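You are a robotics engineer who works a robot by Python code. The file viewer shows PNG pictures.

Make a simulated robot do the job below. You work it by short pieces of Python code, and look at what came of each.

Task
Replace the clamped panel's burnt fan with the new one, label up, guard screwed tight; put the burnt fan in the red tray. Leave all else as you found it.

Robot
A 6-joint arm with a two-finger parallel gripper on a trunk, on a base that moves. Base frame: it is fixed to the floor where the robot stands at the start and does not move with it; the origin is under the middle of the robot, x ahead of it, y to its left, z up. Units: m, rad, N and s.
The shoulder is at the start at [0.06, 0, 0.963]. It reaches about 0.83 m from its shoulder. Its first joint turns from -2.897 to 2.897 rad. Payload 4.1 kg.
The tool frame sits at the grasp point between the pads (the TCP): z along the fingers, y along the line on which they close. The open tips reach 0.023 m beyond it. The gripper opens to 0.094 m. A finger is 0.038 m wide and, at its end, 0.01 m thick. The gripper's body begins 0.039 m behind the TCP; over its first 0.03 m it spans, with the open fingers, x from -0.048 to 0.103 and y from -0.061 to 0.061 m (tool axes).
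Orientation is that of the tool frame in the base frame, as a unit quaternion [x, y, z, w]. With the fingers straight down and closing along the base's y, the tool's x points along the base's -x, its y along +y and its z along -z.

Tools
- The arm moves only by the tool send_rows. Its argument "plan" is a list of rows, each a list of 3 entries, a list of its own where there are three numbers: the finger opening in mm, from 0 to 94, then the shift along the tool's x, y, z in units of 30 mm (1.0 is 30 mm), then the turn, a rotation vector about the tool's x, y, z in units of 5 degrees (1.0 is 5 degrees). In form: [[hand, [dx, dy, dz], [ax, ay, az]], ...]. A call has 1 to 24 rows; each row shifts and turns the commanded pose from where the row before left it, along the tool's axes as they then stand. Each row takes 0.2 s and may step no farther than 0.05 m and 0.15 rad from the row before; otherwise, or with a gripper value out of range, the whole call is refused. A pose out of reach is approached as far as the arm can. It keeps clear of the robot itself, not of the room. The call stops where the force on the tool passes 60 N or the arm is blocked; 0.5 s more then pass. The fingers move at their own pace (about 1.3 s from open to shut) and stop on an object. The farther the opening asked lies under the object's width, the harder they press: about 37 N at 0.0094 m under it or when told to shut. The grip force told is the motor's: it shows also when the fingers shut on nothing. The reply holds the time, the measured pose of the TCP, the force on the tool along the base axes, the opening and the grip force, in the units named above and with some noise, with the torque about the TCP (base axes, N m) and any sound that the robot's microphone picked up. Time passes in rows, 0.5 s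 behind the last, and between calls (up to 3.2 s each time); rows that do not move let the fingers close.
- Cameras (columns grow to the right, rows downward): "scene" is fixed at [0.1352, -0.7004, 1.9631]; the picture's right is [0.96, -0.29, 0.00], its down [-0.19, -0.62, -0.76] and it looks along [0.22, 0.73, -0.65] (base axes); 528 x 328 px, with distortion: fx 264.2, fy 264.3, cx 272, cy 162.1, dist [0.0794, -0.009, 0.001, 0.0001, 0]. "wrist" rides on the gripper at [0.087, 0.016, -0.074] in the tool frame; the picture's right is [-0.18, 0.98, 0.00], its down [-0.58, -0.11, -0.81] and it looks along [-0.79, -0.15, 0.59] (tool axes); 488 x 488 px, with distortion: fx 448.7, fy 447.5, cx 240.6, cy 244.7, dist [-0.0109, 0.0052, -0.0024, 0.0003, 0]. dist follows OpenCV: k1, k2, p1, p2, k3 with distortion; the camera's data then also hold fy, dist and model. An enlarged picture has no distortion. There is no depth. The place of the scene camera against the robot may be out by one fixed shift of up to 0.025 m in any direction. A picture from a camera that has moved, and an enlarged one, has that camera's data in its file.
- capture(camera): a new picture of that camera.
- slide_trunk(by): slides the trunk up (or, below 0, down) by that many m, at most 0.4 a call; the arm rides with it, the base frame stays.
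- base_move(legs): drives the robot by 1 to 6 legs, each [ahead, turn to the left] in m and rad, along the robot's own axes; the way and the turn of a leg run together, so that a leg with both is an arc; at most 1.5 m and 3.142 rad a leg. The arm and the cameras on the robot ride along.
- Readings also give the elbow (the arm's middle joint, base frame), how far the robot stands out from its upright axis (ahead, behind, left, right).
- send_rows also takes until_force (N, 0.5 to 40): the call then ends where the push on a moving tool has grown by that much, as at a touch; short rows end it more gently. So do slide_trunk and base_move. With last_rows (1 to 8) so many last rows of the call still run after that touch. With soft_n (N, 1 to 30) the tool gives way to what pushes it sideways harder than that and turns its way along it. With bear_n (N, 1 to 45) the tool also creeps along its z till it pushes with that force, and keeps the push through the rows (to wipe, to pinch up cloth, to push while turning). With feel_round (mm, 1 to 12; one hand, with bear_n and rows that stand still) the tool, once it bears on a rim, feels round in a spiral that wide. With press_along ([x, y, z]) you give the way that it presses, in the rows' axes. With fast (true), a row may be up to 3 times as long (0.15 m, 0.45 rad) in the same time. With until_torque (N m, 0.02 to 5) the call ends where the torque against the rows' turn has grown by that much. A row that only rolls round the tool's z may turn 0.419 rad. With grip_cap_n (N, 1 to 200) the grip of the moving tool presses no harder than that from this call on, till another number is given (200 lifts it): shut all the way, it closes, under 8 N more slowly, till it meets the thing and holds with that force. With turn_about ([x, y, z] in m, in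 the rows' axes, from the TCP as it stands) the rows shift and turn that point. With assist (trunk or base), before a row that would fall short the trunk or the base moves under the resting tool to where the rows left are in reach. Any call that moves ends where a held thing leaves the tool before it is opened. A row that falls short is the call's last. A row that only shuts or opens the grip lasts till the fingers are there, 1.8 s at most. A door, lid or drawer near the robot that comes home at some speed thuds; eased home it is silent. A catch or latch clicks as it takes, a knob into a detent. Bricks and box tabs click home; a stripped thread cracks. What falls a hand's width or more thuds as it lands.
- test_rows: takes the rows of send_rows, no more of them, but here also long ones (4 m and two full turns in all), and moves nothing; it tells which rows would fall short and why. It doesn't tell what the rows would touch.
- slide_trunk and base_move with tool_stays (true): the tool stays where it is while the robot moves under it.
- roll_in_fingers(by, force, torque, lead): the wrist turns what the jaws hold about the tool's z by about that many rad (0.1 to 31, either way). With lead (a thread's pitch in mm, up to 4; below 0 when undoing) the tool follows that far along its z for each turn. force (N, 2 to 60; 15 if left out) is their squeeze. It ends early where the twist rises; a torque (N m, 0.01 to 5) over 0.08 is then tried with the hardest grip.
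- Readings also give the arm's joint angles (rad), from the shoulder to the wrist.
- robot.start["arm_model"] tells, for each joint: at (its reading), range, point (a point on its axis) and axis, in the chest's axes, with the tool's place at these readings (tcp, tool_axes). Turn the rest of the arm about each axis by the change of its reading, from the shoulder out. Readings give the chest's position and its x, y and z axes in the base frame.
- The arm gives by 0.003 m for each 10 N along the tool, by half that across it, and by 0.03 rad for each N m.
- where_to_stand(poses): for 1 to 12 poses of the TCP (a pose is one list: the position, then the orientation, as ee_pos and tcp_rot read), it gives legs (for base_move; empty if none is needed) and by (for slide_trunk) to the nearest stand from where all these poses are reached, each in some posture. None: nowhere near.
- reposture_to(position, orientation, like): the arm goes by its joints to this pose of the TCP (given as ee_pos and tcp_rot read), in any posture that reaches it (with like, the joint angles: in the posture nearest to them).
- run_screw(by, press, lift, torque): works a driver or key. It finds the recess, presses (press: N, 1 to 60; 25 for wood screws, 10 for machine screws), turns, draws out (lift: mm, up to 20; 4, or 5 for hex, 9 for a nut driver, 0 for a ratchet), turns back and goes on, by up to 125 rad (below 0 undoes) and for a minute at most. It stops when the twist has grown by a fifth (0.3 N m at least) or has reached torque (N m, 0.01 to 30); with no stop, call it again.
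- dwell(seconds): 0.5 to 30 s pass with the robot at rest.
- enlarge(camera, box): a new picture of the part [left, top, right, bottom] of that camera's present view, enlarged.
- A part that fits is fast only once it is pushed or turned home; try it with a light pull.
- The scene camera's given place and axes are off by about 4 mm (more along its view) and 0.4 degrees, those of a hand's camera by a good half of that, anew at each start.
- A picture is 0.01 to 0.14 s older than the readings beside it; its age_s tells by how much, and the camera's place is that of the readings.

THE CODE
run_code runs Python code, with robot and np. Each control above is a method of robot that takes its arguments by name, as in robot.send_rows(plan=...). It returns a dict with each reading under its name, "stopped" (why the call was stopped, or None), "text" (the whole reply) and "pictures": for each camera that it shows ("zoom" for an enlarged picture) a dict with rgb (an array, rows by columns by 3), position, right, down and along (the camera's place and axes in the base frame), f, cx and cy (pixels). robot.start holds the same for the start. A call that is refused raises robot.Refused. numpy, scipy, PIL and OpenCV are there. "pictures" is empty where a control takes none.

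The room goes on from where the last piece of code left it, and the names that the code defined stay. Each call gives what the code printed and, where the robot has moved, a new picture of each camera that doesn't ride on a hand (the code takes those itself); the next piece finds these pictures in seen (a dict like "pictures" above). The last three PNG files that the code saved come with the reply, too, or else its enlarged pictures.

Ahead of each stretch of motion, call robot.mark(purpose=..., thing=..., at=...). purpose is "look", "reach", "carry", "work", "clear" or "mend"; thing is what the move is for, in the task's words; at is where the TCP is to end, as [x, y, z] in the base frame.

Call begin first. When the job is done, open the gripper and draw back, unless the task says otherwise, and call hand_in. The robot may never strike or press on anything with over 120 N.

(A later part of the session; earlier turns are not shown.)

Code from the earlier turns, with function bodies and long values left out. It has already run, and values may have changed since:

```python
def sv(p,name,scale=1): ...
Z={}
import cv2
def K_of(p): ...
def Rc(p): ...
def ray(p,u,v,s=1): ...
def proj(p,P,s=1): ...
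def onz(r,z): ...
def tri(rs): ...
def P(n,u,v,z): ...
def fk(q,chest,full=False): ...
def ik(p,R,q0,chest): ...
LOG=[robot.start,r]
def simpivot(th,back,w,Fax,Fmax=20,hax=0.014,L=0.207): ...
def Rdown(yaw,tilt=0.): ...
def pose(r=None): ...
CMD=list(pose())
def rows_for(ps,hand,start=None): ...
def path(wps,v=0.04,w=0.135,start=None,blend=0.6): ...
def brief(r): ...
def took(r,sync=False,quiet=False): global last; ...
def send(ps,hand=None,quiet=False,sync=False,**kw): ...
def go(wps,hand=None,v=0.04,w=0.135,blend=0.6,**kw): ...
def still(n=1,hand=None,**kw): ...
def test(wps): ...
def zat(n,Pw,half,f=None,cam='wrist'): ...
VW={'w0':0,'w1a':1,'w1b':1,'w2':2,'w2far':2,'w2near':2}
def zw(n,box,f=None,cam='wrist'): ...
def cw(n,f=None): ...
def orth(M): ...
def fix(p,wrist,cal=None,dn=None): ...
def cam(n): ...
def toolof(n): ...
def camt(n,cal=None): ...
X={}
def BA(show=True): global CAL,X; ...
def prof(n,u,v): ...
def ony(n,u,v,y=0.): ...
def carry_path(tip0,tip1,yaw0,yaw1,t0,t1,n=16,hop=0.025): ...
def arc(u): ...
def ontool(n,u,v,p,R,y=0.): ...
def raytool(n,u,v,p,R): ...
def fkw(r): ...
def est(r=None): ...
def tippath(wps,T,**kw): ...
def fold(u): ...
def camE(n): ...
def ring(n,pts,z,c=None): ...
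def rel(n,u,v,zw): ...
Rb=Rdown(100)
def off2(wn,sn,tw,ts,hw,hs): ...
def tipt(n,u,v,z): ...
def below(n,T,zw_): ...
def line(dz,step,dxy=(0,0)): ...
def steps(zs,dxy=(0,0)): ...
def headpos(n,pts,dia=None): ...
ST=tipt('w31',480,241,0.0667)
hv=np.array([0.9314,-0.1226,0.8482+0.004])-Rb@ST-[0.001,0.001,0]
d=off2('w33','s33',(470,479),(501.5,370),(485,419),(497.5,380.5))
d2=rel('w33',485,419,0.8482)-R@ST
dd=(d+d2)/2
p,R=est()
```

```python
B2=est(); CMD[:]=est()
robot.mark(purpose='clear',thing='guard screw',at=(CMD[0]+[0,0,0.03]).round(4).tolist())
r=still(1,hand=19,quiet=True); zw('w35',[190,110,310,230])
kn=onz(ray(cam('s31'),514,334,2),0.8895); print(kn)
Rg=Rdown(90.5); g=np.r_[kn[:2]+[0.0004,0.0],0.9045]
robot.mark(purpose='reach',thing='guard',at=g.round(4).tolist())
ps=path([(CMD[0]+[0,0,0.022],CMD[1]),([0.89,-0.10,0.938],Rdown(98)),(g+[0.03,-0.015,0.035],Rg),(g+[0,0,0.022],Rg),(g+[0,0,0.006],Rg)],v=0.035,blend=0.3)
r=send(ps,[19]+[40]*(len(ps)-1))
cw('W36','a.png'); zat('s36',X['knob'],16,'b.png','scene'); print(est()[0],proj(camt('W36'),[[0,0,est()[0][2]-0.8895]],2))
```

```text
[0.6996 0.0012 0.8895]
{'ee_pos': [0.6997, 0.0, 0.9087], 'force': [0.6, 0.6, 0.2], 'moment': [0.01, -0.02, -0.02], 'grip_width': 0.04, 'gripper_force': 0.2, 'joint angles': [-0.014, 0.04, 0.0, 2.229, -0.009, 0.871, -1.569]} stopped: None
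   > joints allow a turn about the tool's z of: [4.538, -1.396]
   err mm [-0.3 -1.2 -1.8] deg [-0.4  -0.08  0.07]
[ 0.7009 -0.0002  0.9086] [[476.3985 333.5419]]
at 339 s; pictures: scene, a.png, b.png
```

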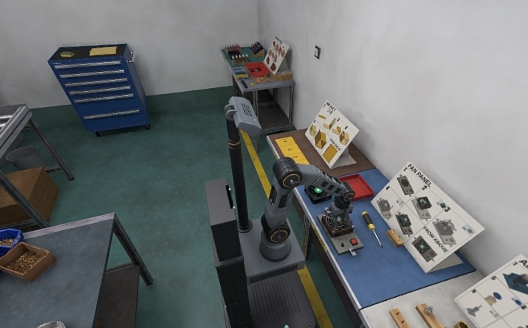

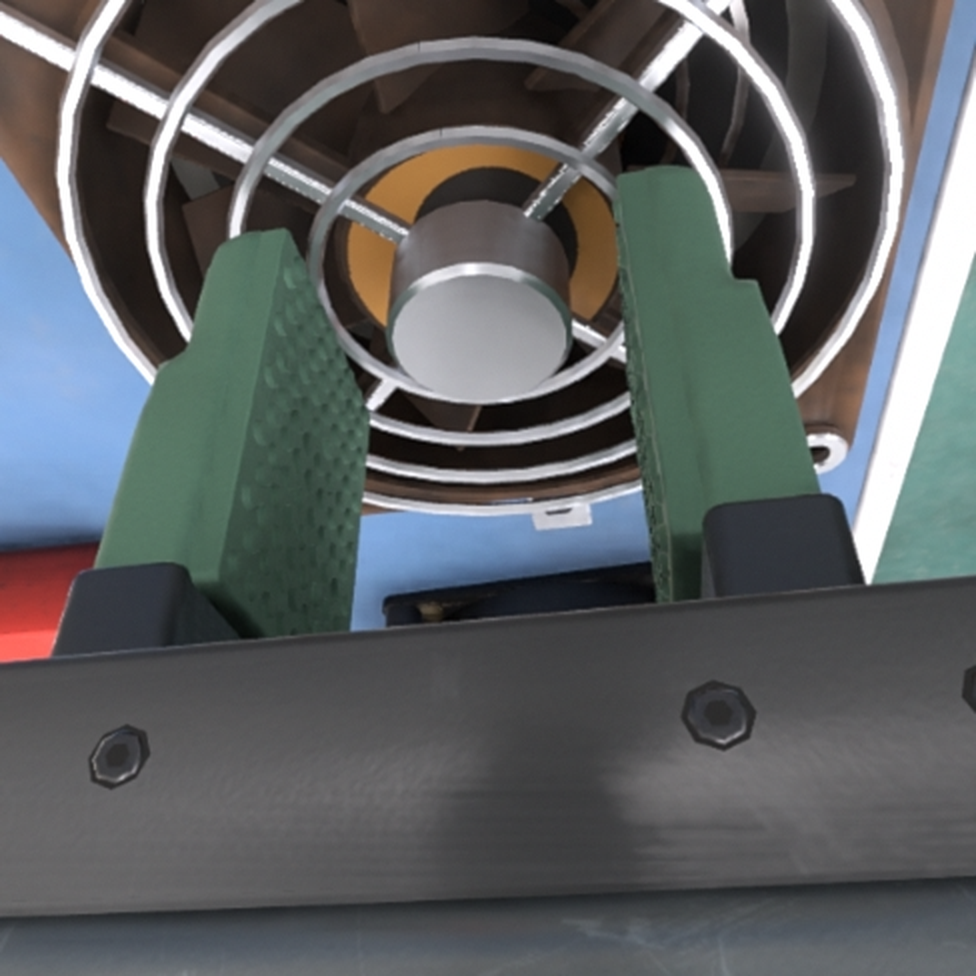

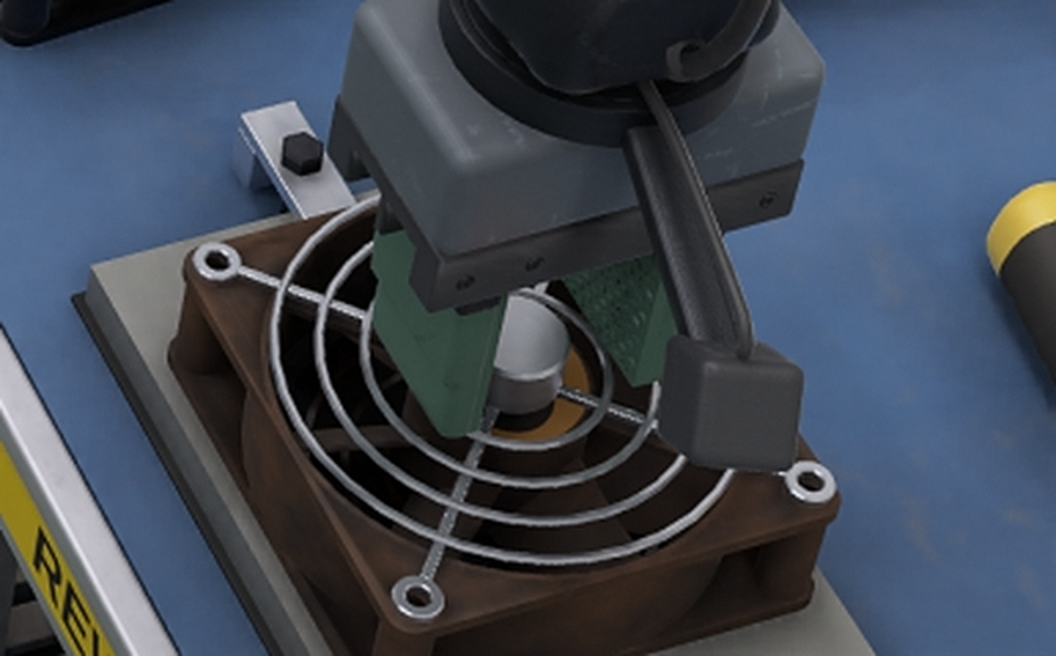

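```python
r=go([(CMD[0]+[-0.0003,0.001,-0.0045],Rg)],v=0.002,until_force=4)
r=still(1,hand=0,grip_cap_n=30)
G0=est(); cw('W37','a.png'); zat('s37',X['knob'],16,None,'scene')
gp=np.array([0.72,-0.255,CMD[0][2]-0.0538])
robot.mark(purpose='carry',thing='guard',at=gp.round(4).tolist())
if 0.02<r['grip_width']<0.03:
    r=go([(CMD[0]+[0,0,0.02],Rg),([0.703,-0.04,0.935],Rg),(gp+[0,0.02,0.06],Rg),(gp+[0,0,0.035],Rg),(gp+[0,0,0.005],Rg)],v=0.03,blend=0.4)
    r=send(steps([-0.0012]*7),until_force=3)
    cw('W38','b.png'); zat('s38',[0.70,-0.13,0.84],45,'c.png','scene'); print(est()[0],G0[0])
```

```text
{'ee_pos': [0.7009, 0.0016, 0.905], 'force': [0.2, 1.5, 0.2], 'moment': [-0.01, -0.02, -0.03], 'grip_width': 0.04, 'gripper_force': 0.0, 'joint angles': [-0.021, 0.044, 0.0, 2.234, -0.009, 0.862, -1.562]} stopped: None
   > joints allow a turn about the tool's z of: [4.538, -1.396]
   err mm [ 1.2 -0.6 -1. ] deg [-0.4  -0.08  0.07]
{'ee_pos': [0.7008, 0.0017, 0.9049], 'force': [0.2, -1.0, 0.2], 'moment': [0.02, -0.02, 0.03], 'grip_width': 0.0247, 'gripper_force': 28.8, 'joint angles': [-0.017, 0.042, 0.0, 2.236, 0.0, 0.859, -1.573]} stopped: None
   > mean force: [-0.07, 0.05, -0.07]
   > joints allow a turn about the tool's z of: [4.538, -1.396]
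   err mm [ 1.1 -0.5 -1.1] deg [-0.08 -0.24  0.23]
{'ee_pos': [0.7238, -0.2554, 0.8577], 'force': [-0.7, 0.4, -0.3], 'moment': [0.0, 0.03, 0.01], 'grip_width': 0.0247, 'gripper_force': 29.4, 'joint angles': [0.614, 0.419, 0.0, 1.888, -0.003, 0.831, -2.203]} stopped: None
   > joints allow a turn about the tool's z of: [5.236, -0.698]
   err mm [ 3.8 -0.4  0.5] deg [-0.08 -0.08  0.15]
{'ee_pos': [0.7205, -0.2546, 0.851], 'force': [0.4, 0.5, 0.1], 'moment': [-0.05, -0.02, -0.04], 'grip_width': 0.0247, 'gripper_force': 29.1, 'joint angles': [0.62, 0.426, 0.0, 1.899, -0.002, 0.813, -2.206]} stopped: stopped in row 7: the force on the tool changed by as much as was asked; the commanded pose now lies on the row's line, as far along as the tool got
   > joints allow a turn about the tool's z of: [5.236, -0.698]
   > stopped in row 7: the force on the tool changed by as much as was asked; the commanded pose now lies on the row's line, as far along as the tool got
   err mm [0.5 0.4 2.2] deg [-0.32 -0.16  0.07]
[ 0.7213 -0.2556  0.8518] [0.7004 0.0019 0.9059]
at 346 s; pictures: scene, a.png, b.png, c.png
```

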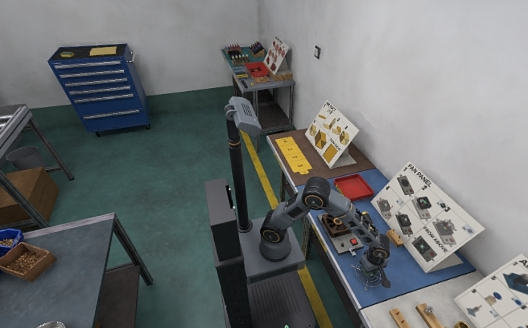

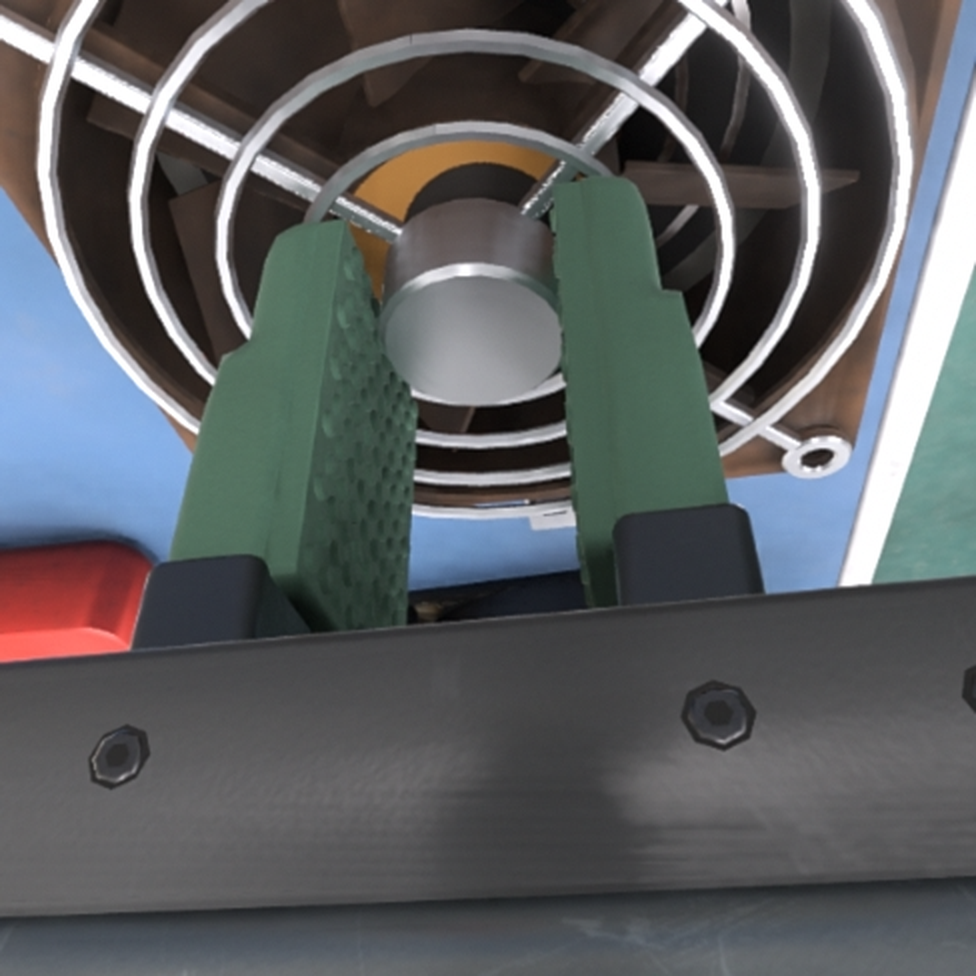

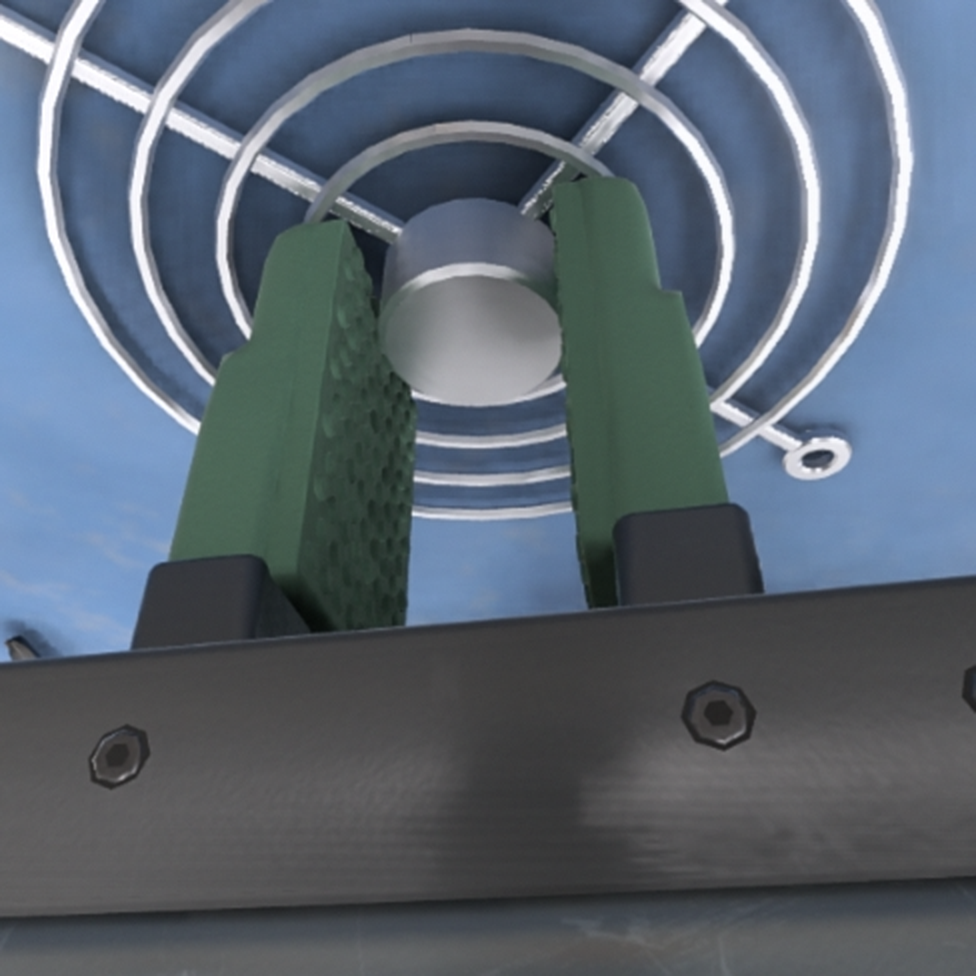

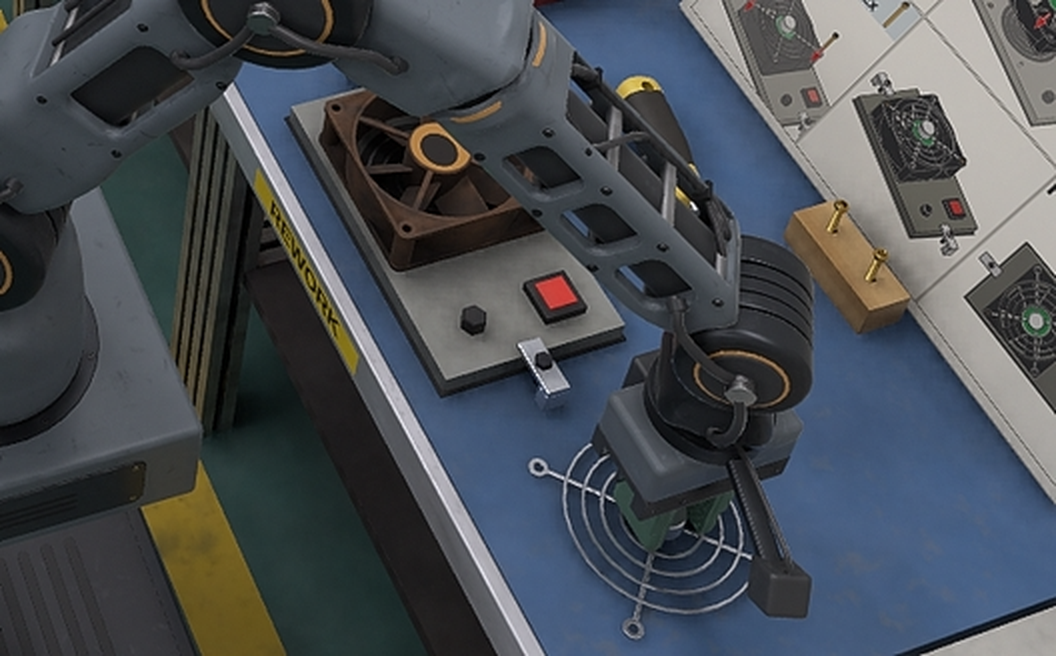

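```python
G1=est(); CMD[:]=est()
robot.mark(purpose='clear',thing='guard',at=(CMD[0]+[0,0,0.04]).round(4).tolist())
r=still(1,hand=40,quiet=True); cw('W39')
robot.mark(purpose='reach',thing='burnt fan',at=[0.699,0,0.89])
ps=path([(CMD[0]+[0,0,0.035],CMD[1]),([0.715,-0.19,0.94],Rg),([0.703,-0.04,0.955],Rg)],v=0.04)
r=send(ps,[40,50]+[72]*(len(ps)-2))
cw('W40','a.png'); zw('w40',[90,0,400,310],'b.png'); zat('s40',X['knob'],16,'c.png','scene')
zf=0.8571
print('hub',ring('w15f',[(356,610),(440,521),(580,560),(430,724),(560,742)],zf),ring('w14f',[(5,326),(150,365),(261,520),(160,628),(30,605)],zf))
print('bore',ring('w14f',[(250,140),(430,310),(542,560),(440,785),(250,829),(50,802)],zf))
a=[onz(ray(camE('w14f'),*q,2),zf) for q in [(236,444),(246,468),(494,402),(504,426),(164,630),(185,624),(294,825),(316,823)]]
print([(q-X['nc'])[:2].round(4) for q in a],[np.linalg.norm(a[i]-a[i+1]) for i in (0,2,4,6)])
```

```text
{'ee_pos': [0.704, -0.04, 0.9545], 'force': [1.0, -0.3, 0.2], 'moment': [-0.02, 0.01, -0.01], 'grip_width': 0.0712, 'gripper_force': 0.2, 'joint angles': [0.11, -0.024, 0.0, 2.143, 0.002, 1.025, -1.698]} stopped: None
   > joints allow a turn about the tool's z of: [4.712, -1.222]
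   err mm [ 1.   0.  -0.5] deg [0.08 0.08 0.07]
hub (array([0.7045, 0.2391]), np.float64(0.044441312942763024)) (array([0.7051, 0.2385]), np.float64(0.04459429643797478))
bore (array([0.7055, 0.2384]), np.float64(0.11530470478748653))
[array([-0.0131, -0.02  ]), array([-0.0153, -0.0174]), array([-0.0355, -0.046 ]), array([-0.0379, -0.0436]), array([-0.0158,  0.0141]), array([-0.0176,  0.0113]), array([-0.0419,  0.0365]), array([-0.0442,  0.0341])] [np.float64(0.0034087840465340316), np.float64(0.0033256524509808643), np.float64(0.00330456130313757), np.float64(0.0033122891242920076)]
at 349 s; pictures: scene, a.png, b.png, c.png
```

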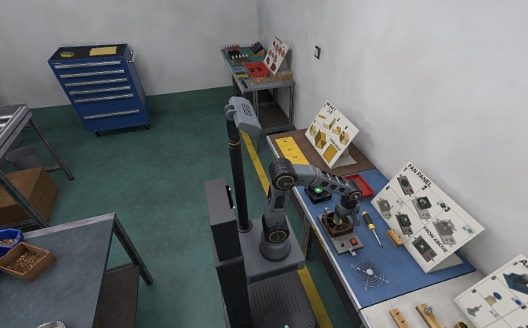

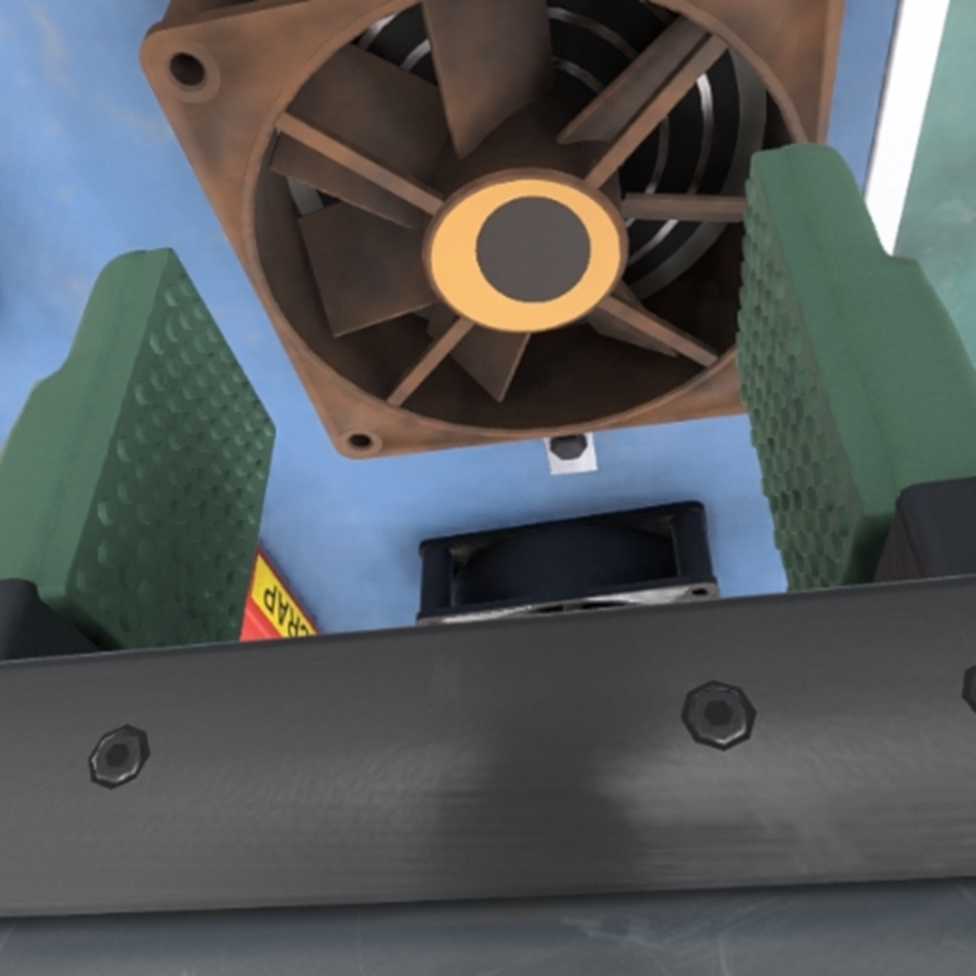

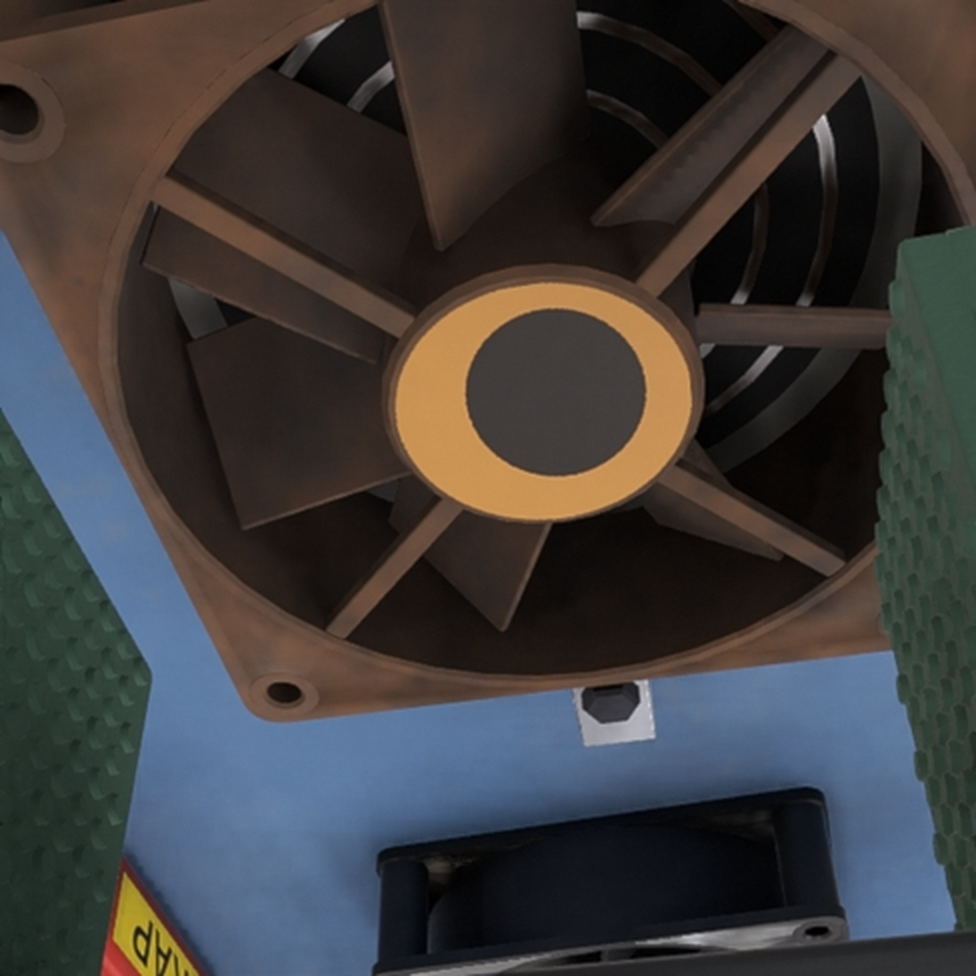

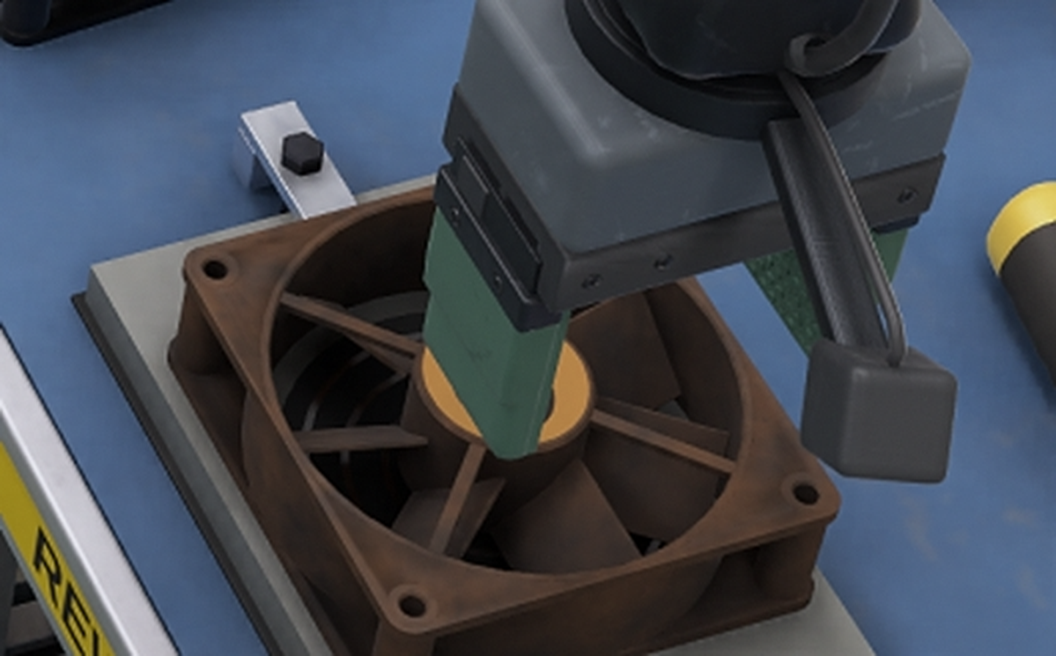

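```python
zo=0.8735
hc,hd=ring('w40',[(385,400),(545,265),(705,390),(540,524),(430,305),(665,300),(432,488)],zo); print(hc,hd)
hF=onz(ray(camE('W40'),187,70,2),zo); hB=onz(ray(camE('w40'),284,692,2),zo); print(hF,hB,np.linalg.norm(hF-hB),np.degrees(np.arctan2(*(hB-hF)[[1,0]])))
def oncyl(r_,c,rad):
    o,d=r_; oo=o[:2]-c; a=d[:2]@d[:2]; b=oo@d[:2]; t=(-b-np.sqrt(b*b-a*(oo@oo-rad**2)))/a; return o+t*d
for q in [(440,250),(593,223)]: print(oncyl(ray(camE('w40'),*q,2),hc,hd/2)[2]-zo)
print(oncyl(ray(camE('w15f'),477,480,2),np.array([0.7045,0.2391]),0.0222)[2]-zf, oncyl(ray(camE('w14f'),99,293,2),np.array([0.7051,0.2385]),0.0223)[2]-zf)
print([onz(ray(cam('s40'),*q,2),zo) for q in [(214,269),(411,606),(805,493)]])
print(est()[0]+rel('w40',545,396,zo))
```

```text
[ 0.6991 -0.0002] 0.0438545736155349
[ 0.7525 -0.052   0.8735] [0.7514 0.0531 0.8735] 0.10515769779600066 90.55065599002626
-0.010677396086603896
-0.009876811679805919
-0.01016452429734005 -0.009141056650069812
[array([0.6454, 0.0522, 0.8735]), array([ 0.6462, -0.0531,  0.8735]), array([ 0.7516, -0.0519,  0.8735])]
[ 0.6992 -0.0022  0.8735]
at 349 s; pictures: none, as the robot has not moved
```

```python
e=np.mean([est(x)[0] for x in LOG[-1:]],0)-CMD[0]; print(e)
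g=np.array([0.6991,0.0,0.8895])-e*0.5
r=go([(g+[0,-0.004,0.03],Rg),(g+[0,0,0.011],Rg)],hand=58,v=0.025,blend=0.3)
r=go([(g,Rg)],v=0.003,until_force=4)
zw('w41',[110,20,370,280],'a.png'); print(est()[0],proj(camt('w41'),[[0,0,est()[0][2]-zo]],2))
```

```text
[ 0.0002 -0.0001 -0.    ]
{'ee_pos': [0.7006, -0.0005, 0.9017], 'force': [0.0, -0.2, 0.4], 'moment': [0.01, 0.02, 0.02], 'grip_width': 0.0579, 'gripper_force': 0.0, 'joint angles': [-0.012, 0.051, 0.0, 2.241, 0.002, 0.852, -1.576]} stopped: None
   > joints allow a turn about the tool's z of: [4.538, -1.396]
   err mm [ 1.6 -0.6  1.2] deg [0.08 0.08 0.07]
{'ee_pos': [0.6996, -0.0003, 0.8895], 'force': [-0.1, 0.5, -1.4], 'moment': [0.03, 0.02, 0.01], 'grip_width': 0.0579, 'gripper_force': 0.1, 'joint angles': [-0.009, 0.077, 0.0, 2.253, 0.002, 0.813, -1.58]} stopped: None
   > joints allow a turn about the tool's z of: [4.538, -1.396]
   err mm [ 0.6 -0.4 -0. ] deg [0.08 0.08 0.07]
[ 0.6999 -0.0005  0.8895] [[480.6715 580.4033]]
at 352 s; pictures: scene, a.png
```

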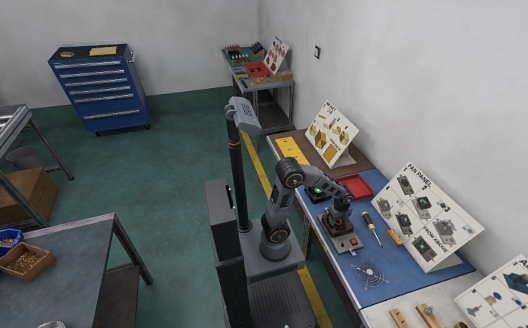

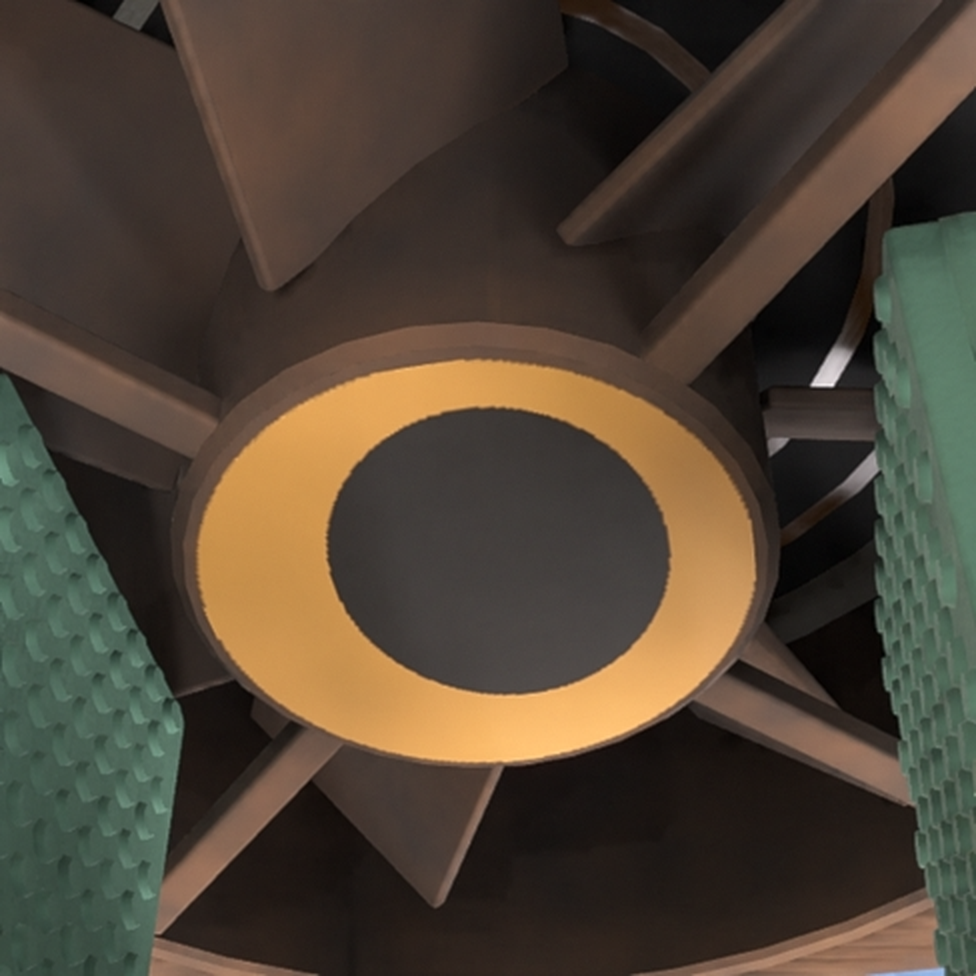

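```python
def label_fit(n,mask_fn,zt_):
    im=np.asarray(Z[n]['rgb']).astype(int); m=mask_fn(im).astype(np.uint8)
    cs,_=cv2.findContours(m,cv2.RETR_EXTERNAL,cv2.CHAIN_APPROX_NONE); c=max(cs,key=cv2.contourArea)[::6,0]
    return ring(n,[(2*u+.5,2*v+.5) for u,v in c],zt_,camt(n))
print(label_fit('w41',lambda im:(im[...,0]>180)&(im[...,0]-im[...,2]>70),0.0157))
print(label_fit('w40',lambda im:(im[...,0]>180)&(im[...,0]-im[...,2]>70)&(im[...,1]>120),est(LOG[VW['w40']])[0][2]-zo-0.0003))
c_,_=label_fit('w41',lambda im:(im[...,0]>180)&(im[...,0]-im[...,2]>70),0.0157)
dl=Rg@np.r_[c_,0]
if np.linalg.norm(dl)>0.0006: r=go([(CMD[0]+dl*0.8,Rg)],hand=52)
r=still(1,hand=0,grip_cap_n=200)
r=still(2,hand=0)
cw('W42','a.png')
```

```text
(array([-0.0002, -0.0006]), np.float64(0.035267940516645876))
(array([-0.0398,  0.0028]), np.float64(0.039519951638497315))
{'ee_pos': [0.6997, -0.0003, 0.8895], 'force': [0.7, -0.7, -0.9], 'moment': [-0.03, -0.01, 0.0], 'grip_width': 0.0435, 'gripper_force': 36.1, 'joint angles': [-0.01, 0.077, 0.0, 2.253, 0.002, 0.812, -1.58]} stopped: None
   > mean force: [0.01, -0.14, -0.27]
   > joints allow a turn about the tool's z of: [4.538, -1.396]
   err mm [ 0.7 -0.4 -0. ] deg [0.08 0.08 0.07]
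{'ee_pos': [0.6997, -0.0003, 0.8895], 'force': [-0.5, 0.0, 1.2], 'moment': [-0.03, -0.04, 0.01], 'grip_width': 0.0435, 'gripper_force': 36.5, 'joint angles': [-0.01, 0.077, 0.0, 2.253, 0.002, 0.812, -1.58]} stopped: None
   > mean force: [-0.18, -0.05, 0.53]
   > joints allow a turn about the tool's z of: [4.538, -1.396]
   err mm [ 0.7 -0.4 -0. ] deg [0.08 0.08 0.07]
at 354 s; pictures: scene, a.png
```

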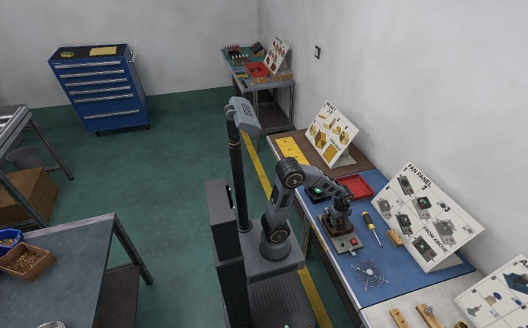

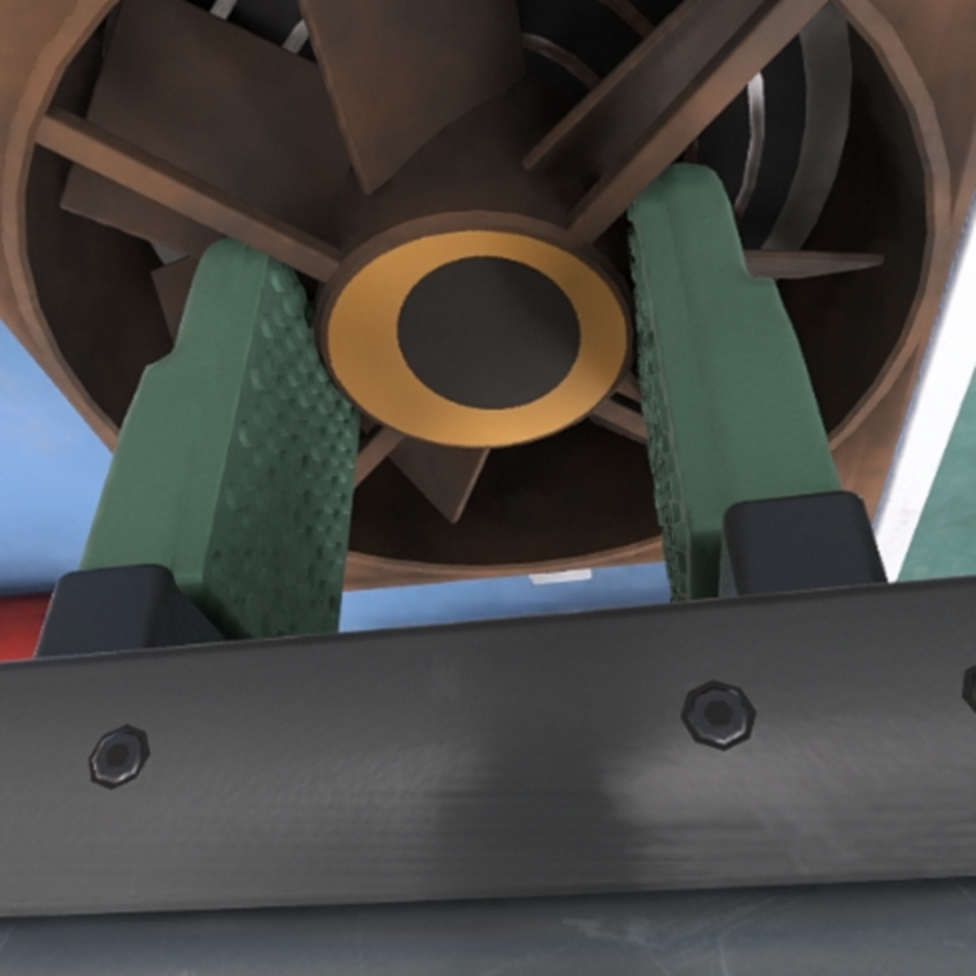

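```python
F0=est(); F0cmd=[CMD[0].copy(),CMD[1].copy()]; zat('s42',X['knob']-[0,0,0.02],17,'b.png','scene')
print(tri([ray(cam('new'),635,443,2),ray(cam('W3'),672,564,2),ray(cam('W16'),150,296,2)]))
for z in (0.845,0.85): 
    Q=np.array([onz(ray(cam('new'),*q,2),z) for q in [(635,445),(980,358),(458,182),(773,110)]]); print(Q,Q.mean(0))
TC=Q.mean(0)
robot.mark(purpose='carry',thing='burnt fan',at=[round(TC[0],3),round(TC[1],3),0.877])
r=send(steps([0.002,0.003,0.004,0.005,0.005,0.005]),until_force=15)
cw('W43','a.png'); zat('s43',X['knob']-[0,0,0.02],17,'c.png','scene')
```

```text
(array([0.834 , 0.1307, 0.8578]), [1.09, 0.25, 0.88])
[[0.8402 0.1393 0.845 ]
 [1.0074 0.1402 0.845 ]
 [0.8439 0.3067 0.845 ]
 [1.0065 0.3072 0.845 ]] [0.9245 0.2233 0.845 ]
[[0.837  0.1355 0.85  ]
 [1.0035 0.1364 0.85  ]
 [0.8407 0.3021 0.85  ]
 [1.0027 0.3026 0.85  ]] [0.921  0.2191 0.85  ]
{'ee_pos': [0.6994, 0.0003, 0.9133], 'force': [-0.1, 0.1, -2.9], 'moment': [-0.01, -0.01, 0.0], 'grip_width': 0.0435, 'gripper_force': 36.5, 'joint angles': [-0.012, 0.026, 0.0, 2.227, 0.002, 0.89, -1.578]} stopped: None
   > joints allow a turn about the tool's z of: [4.538, -1.396]
   err mm [ 0.4  0.2 -0.2] deg [0.08 0.08 0.07]
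at 355 s; pictures: scene, b.png, a.png, c.png
```

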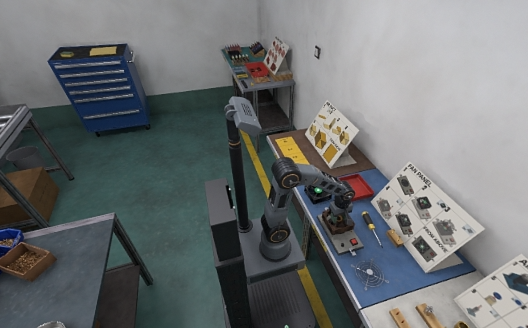

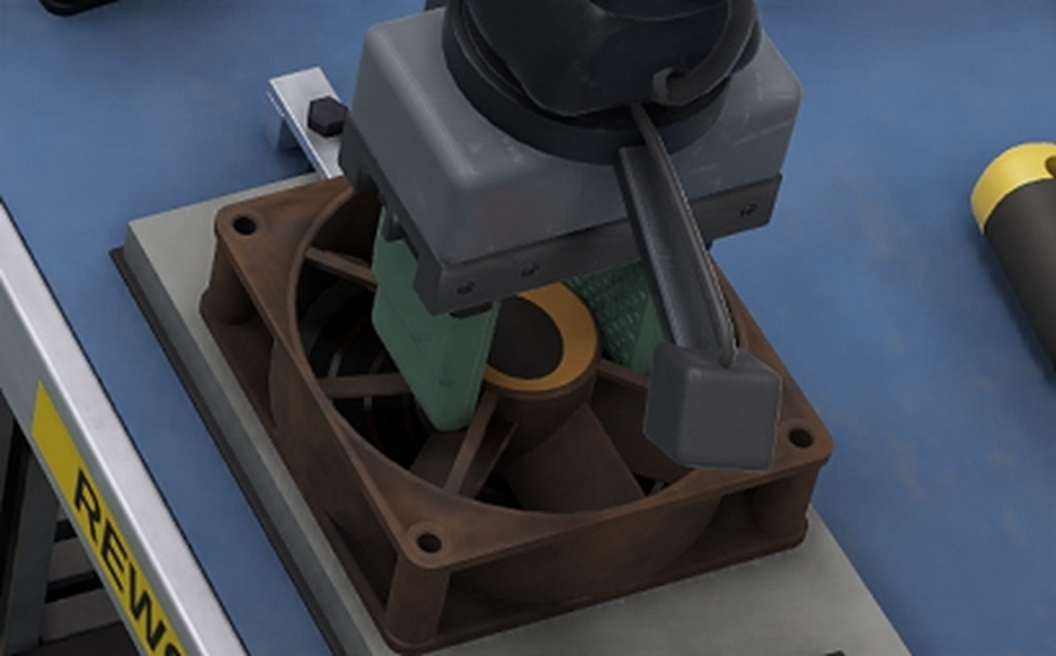

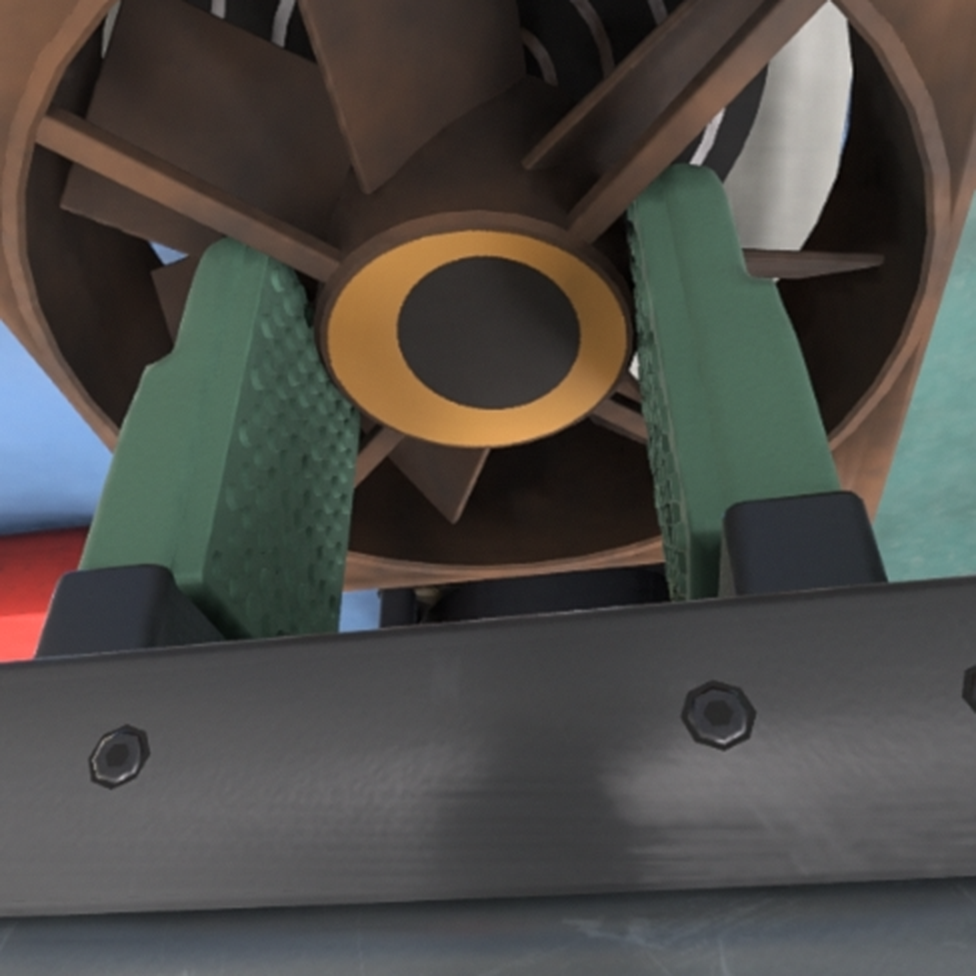

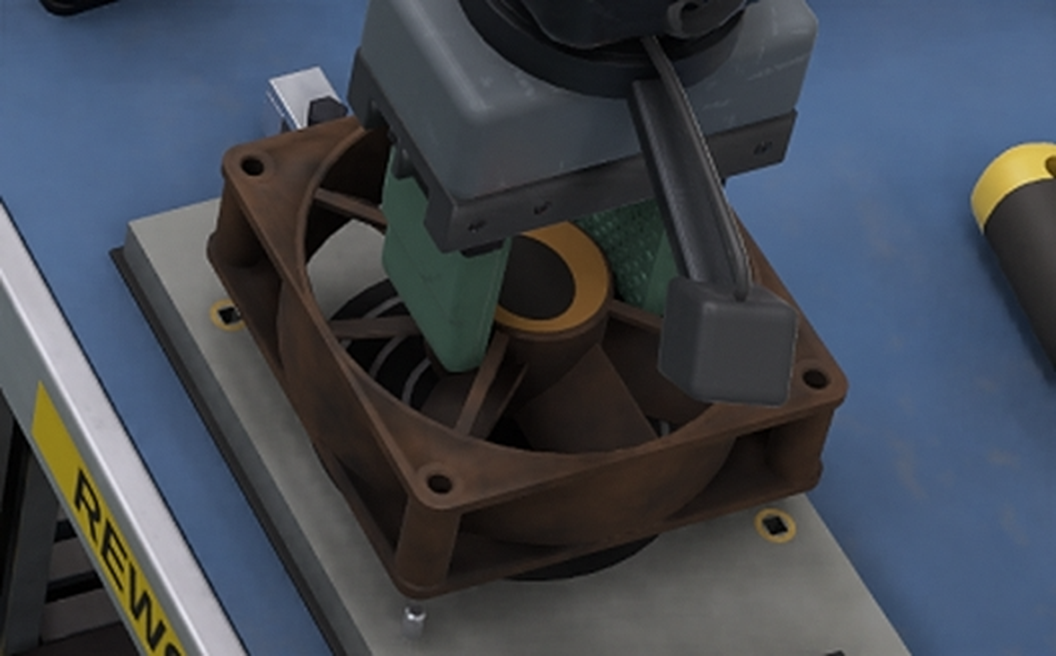

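```python
tp=np.array([0.919,0.219,0.8755])
wps=[(CMD[0]+[0.01,0.01,0.02],Rg),([0.905,0.205,0.935],Rg),(tp+[0,0,0.045],Rg),(tp+[0,0,0.008],Rg)]
test(wps)
r=go(wps,v=0.028,blend=0.3)
r=send(steps([-0.0015]*8),until_force=4)
cw('W44','a.png'); zat('s44',[0.92,0.22,0.85],22,'b.png','scene'); zat('s44p',X['knob']-[0,0,0.055],14,'c.png','scene'); print(est()[0])
```

```text
every row is in reach
{'ee_pos': [0.919, 0.2189, 0.8826], 'force': [-0.2, -0.1, -2.6], 'moment': [0.0, 0.01, 0.0], 'grip_width': 0.0435, 'gripper_force': 36.1, 'joint angles': [-0.389, 0.866, 0.0, 1.049, 0.002, 1.227, -1.201]} stopped: None
   > joints allow a turn about the tool's z of: [4.189, -1.745]
   err mm [-0.  -0.1 -0.9] deg [0.08 0.08 0.07]
{'ee_pos': [0.9183, 0.2196, 0.8774], 'force': [0.6, 0.0, -1.7], 'moment': [0.01, 0.01, -0.02], 'grip_width': 0.0435, 'gripper_force': 36.6, 'joint angles': [-0.389, 0.871, 0.0, 1.052, 0.002, 1.218, -1.199]} stopped: stopped in row 6: the force on the tool changed by as much as was asked; the commanded pose now lies on the row's line, as far along as the tool got
   > joints allow a turn about the tool's z of: [4.189, -1.745]
   > stopped in row 6: the force on the tool changed by as much as was asked; the commanded pose now lies on the row's line, as far along as the tool got
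   err mm [-0.7  0.6  5.9] deg [0.08 0.08 0.07]
[0.9187 0.2193 0.8776]
at 360 s; pictures: scene, a.png, b.png, c.png
```

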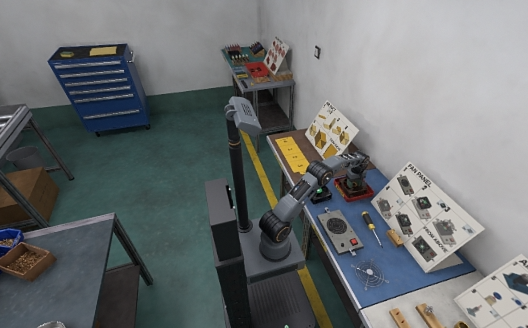

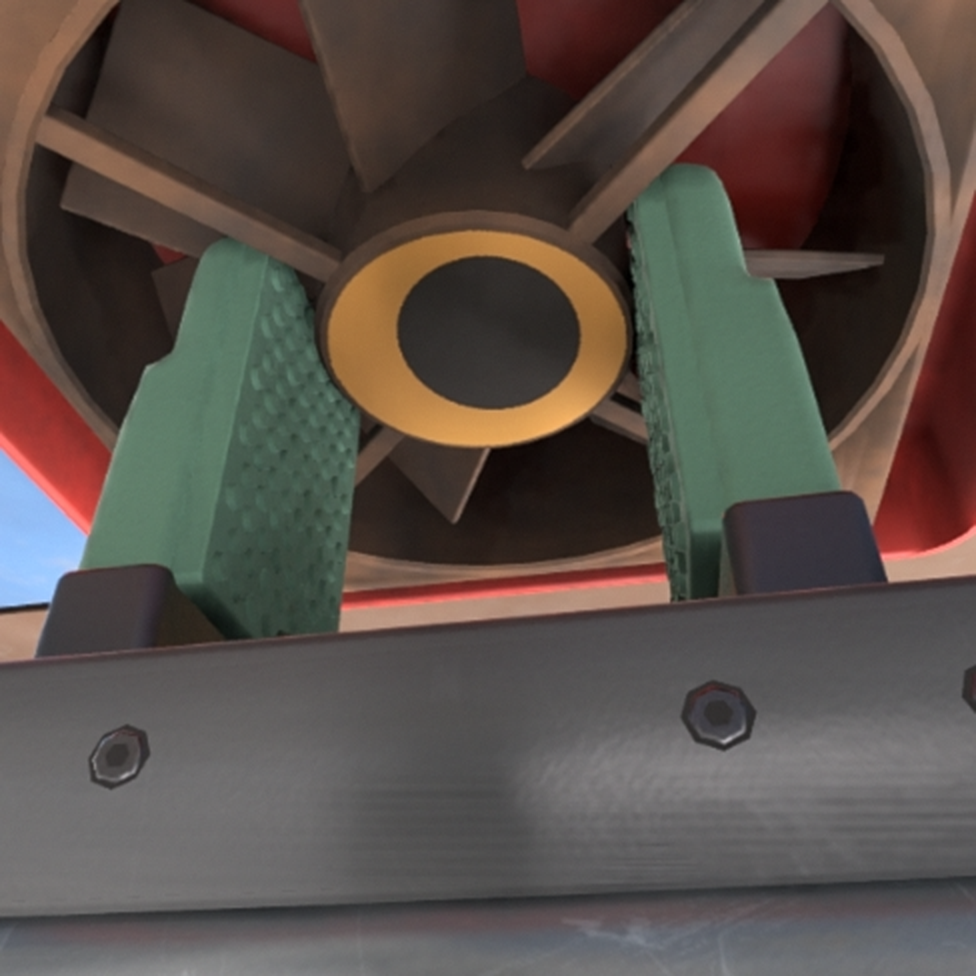

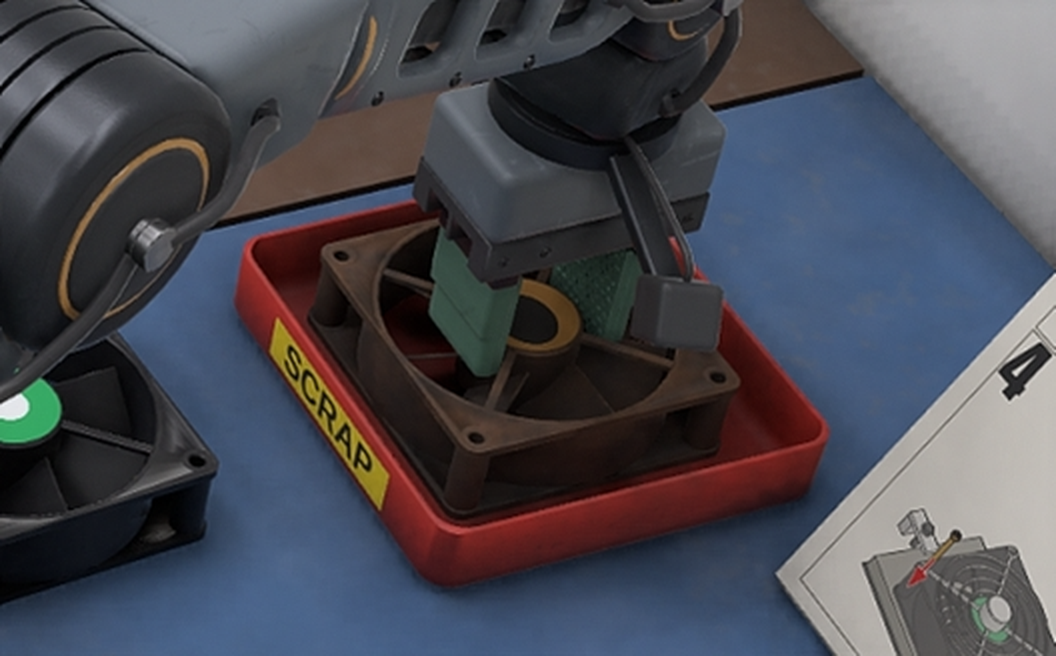

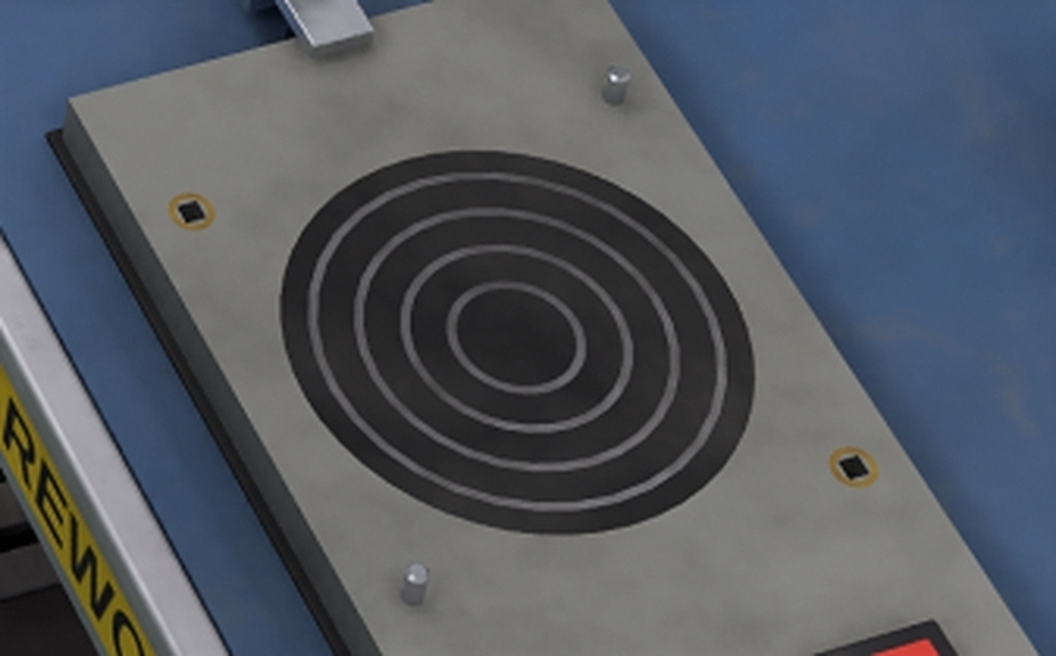

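```python
CMD[:]=est()
robot.mark(purpose='clear',thing='burnt fan',at=(CMD[0]+[0,0,0.035]).round(4).tolist())
r=still(1,hand=58,quiet=True)
Rn=Rdown(94.5); g=np.array([0.7048,0.2395,0.8735])
robot.mark(purpose='reach',thing='new fan',at=g.tolist())
r=go([(CMD[0]+[0,0,0.028],CMD[1]),([0.88,0.222,0.918],Rg),(g+[0.03,0,0.042],Rn),(g+[0,0,0.028],Rn),(g+[0,0,0.012],Rn)],v=0.03,blend=0.3)
zw('w45',[110,20,370,280],'a.png'); cw('W45','b.png'); zat('s45',[0.82,0.23,0.85],26,'c.png','scene'); print(est()[0])
green=lambda im:(im[...,1]>150)&(im[...,1]-im[...,0]>70)
print(label_fit('w45',green,est()[0][2]-0.8578))
```

```text
{'ee_pos': [0.7055, 0.2407, 0.8855], 'force': [0.4, 0.1, -0.6], 'moment': [0.02, -0.02, 0.01], 'grip_width': 0.0584, 'gripper_force': 0.1, 'joint angles': [-0.632, 0.309, 0.0, 1.951, 0.0, 0.881, -1.026]} stopped: None
   > joints allow a turn about the tool's z of: [4.014, -1.92]
   err mm [ 0.7  1.2 -0. ] deg [0.   0.   0.12]
[0.7051 0.2401 0.8866]
(array([ 0.0003, -0.0008]), np.float64(0.03202103273937203))
at 363 s; pictures: scene, a.png, b.png, c.png
```

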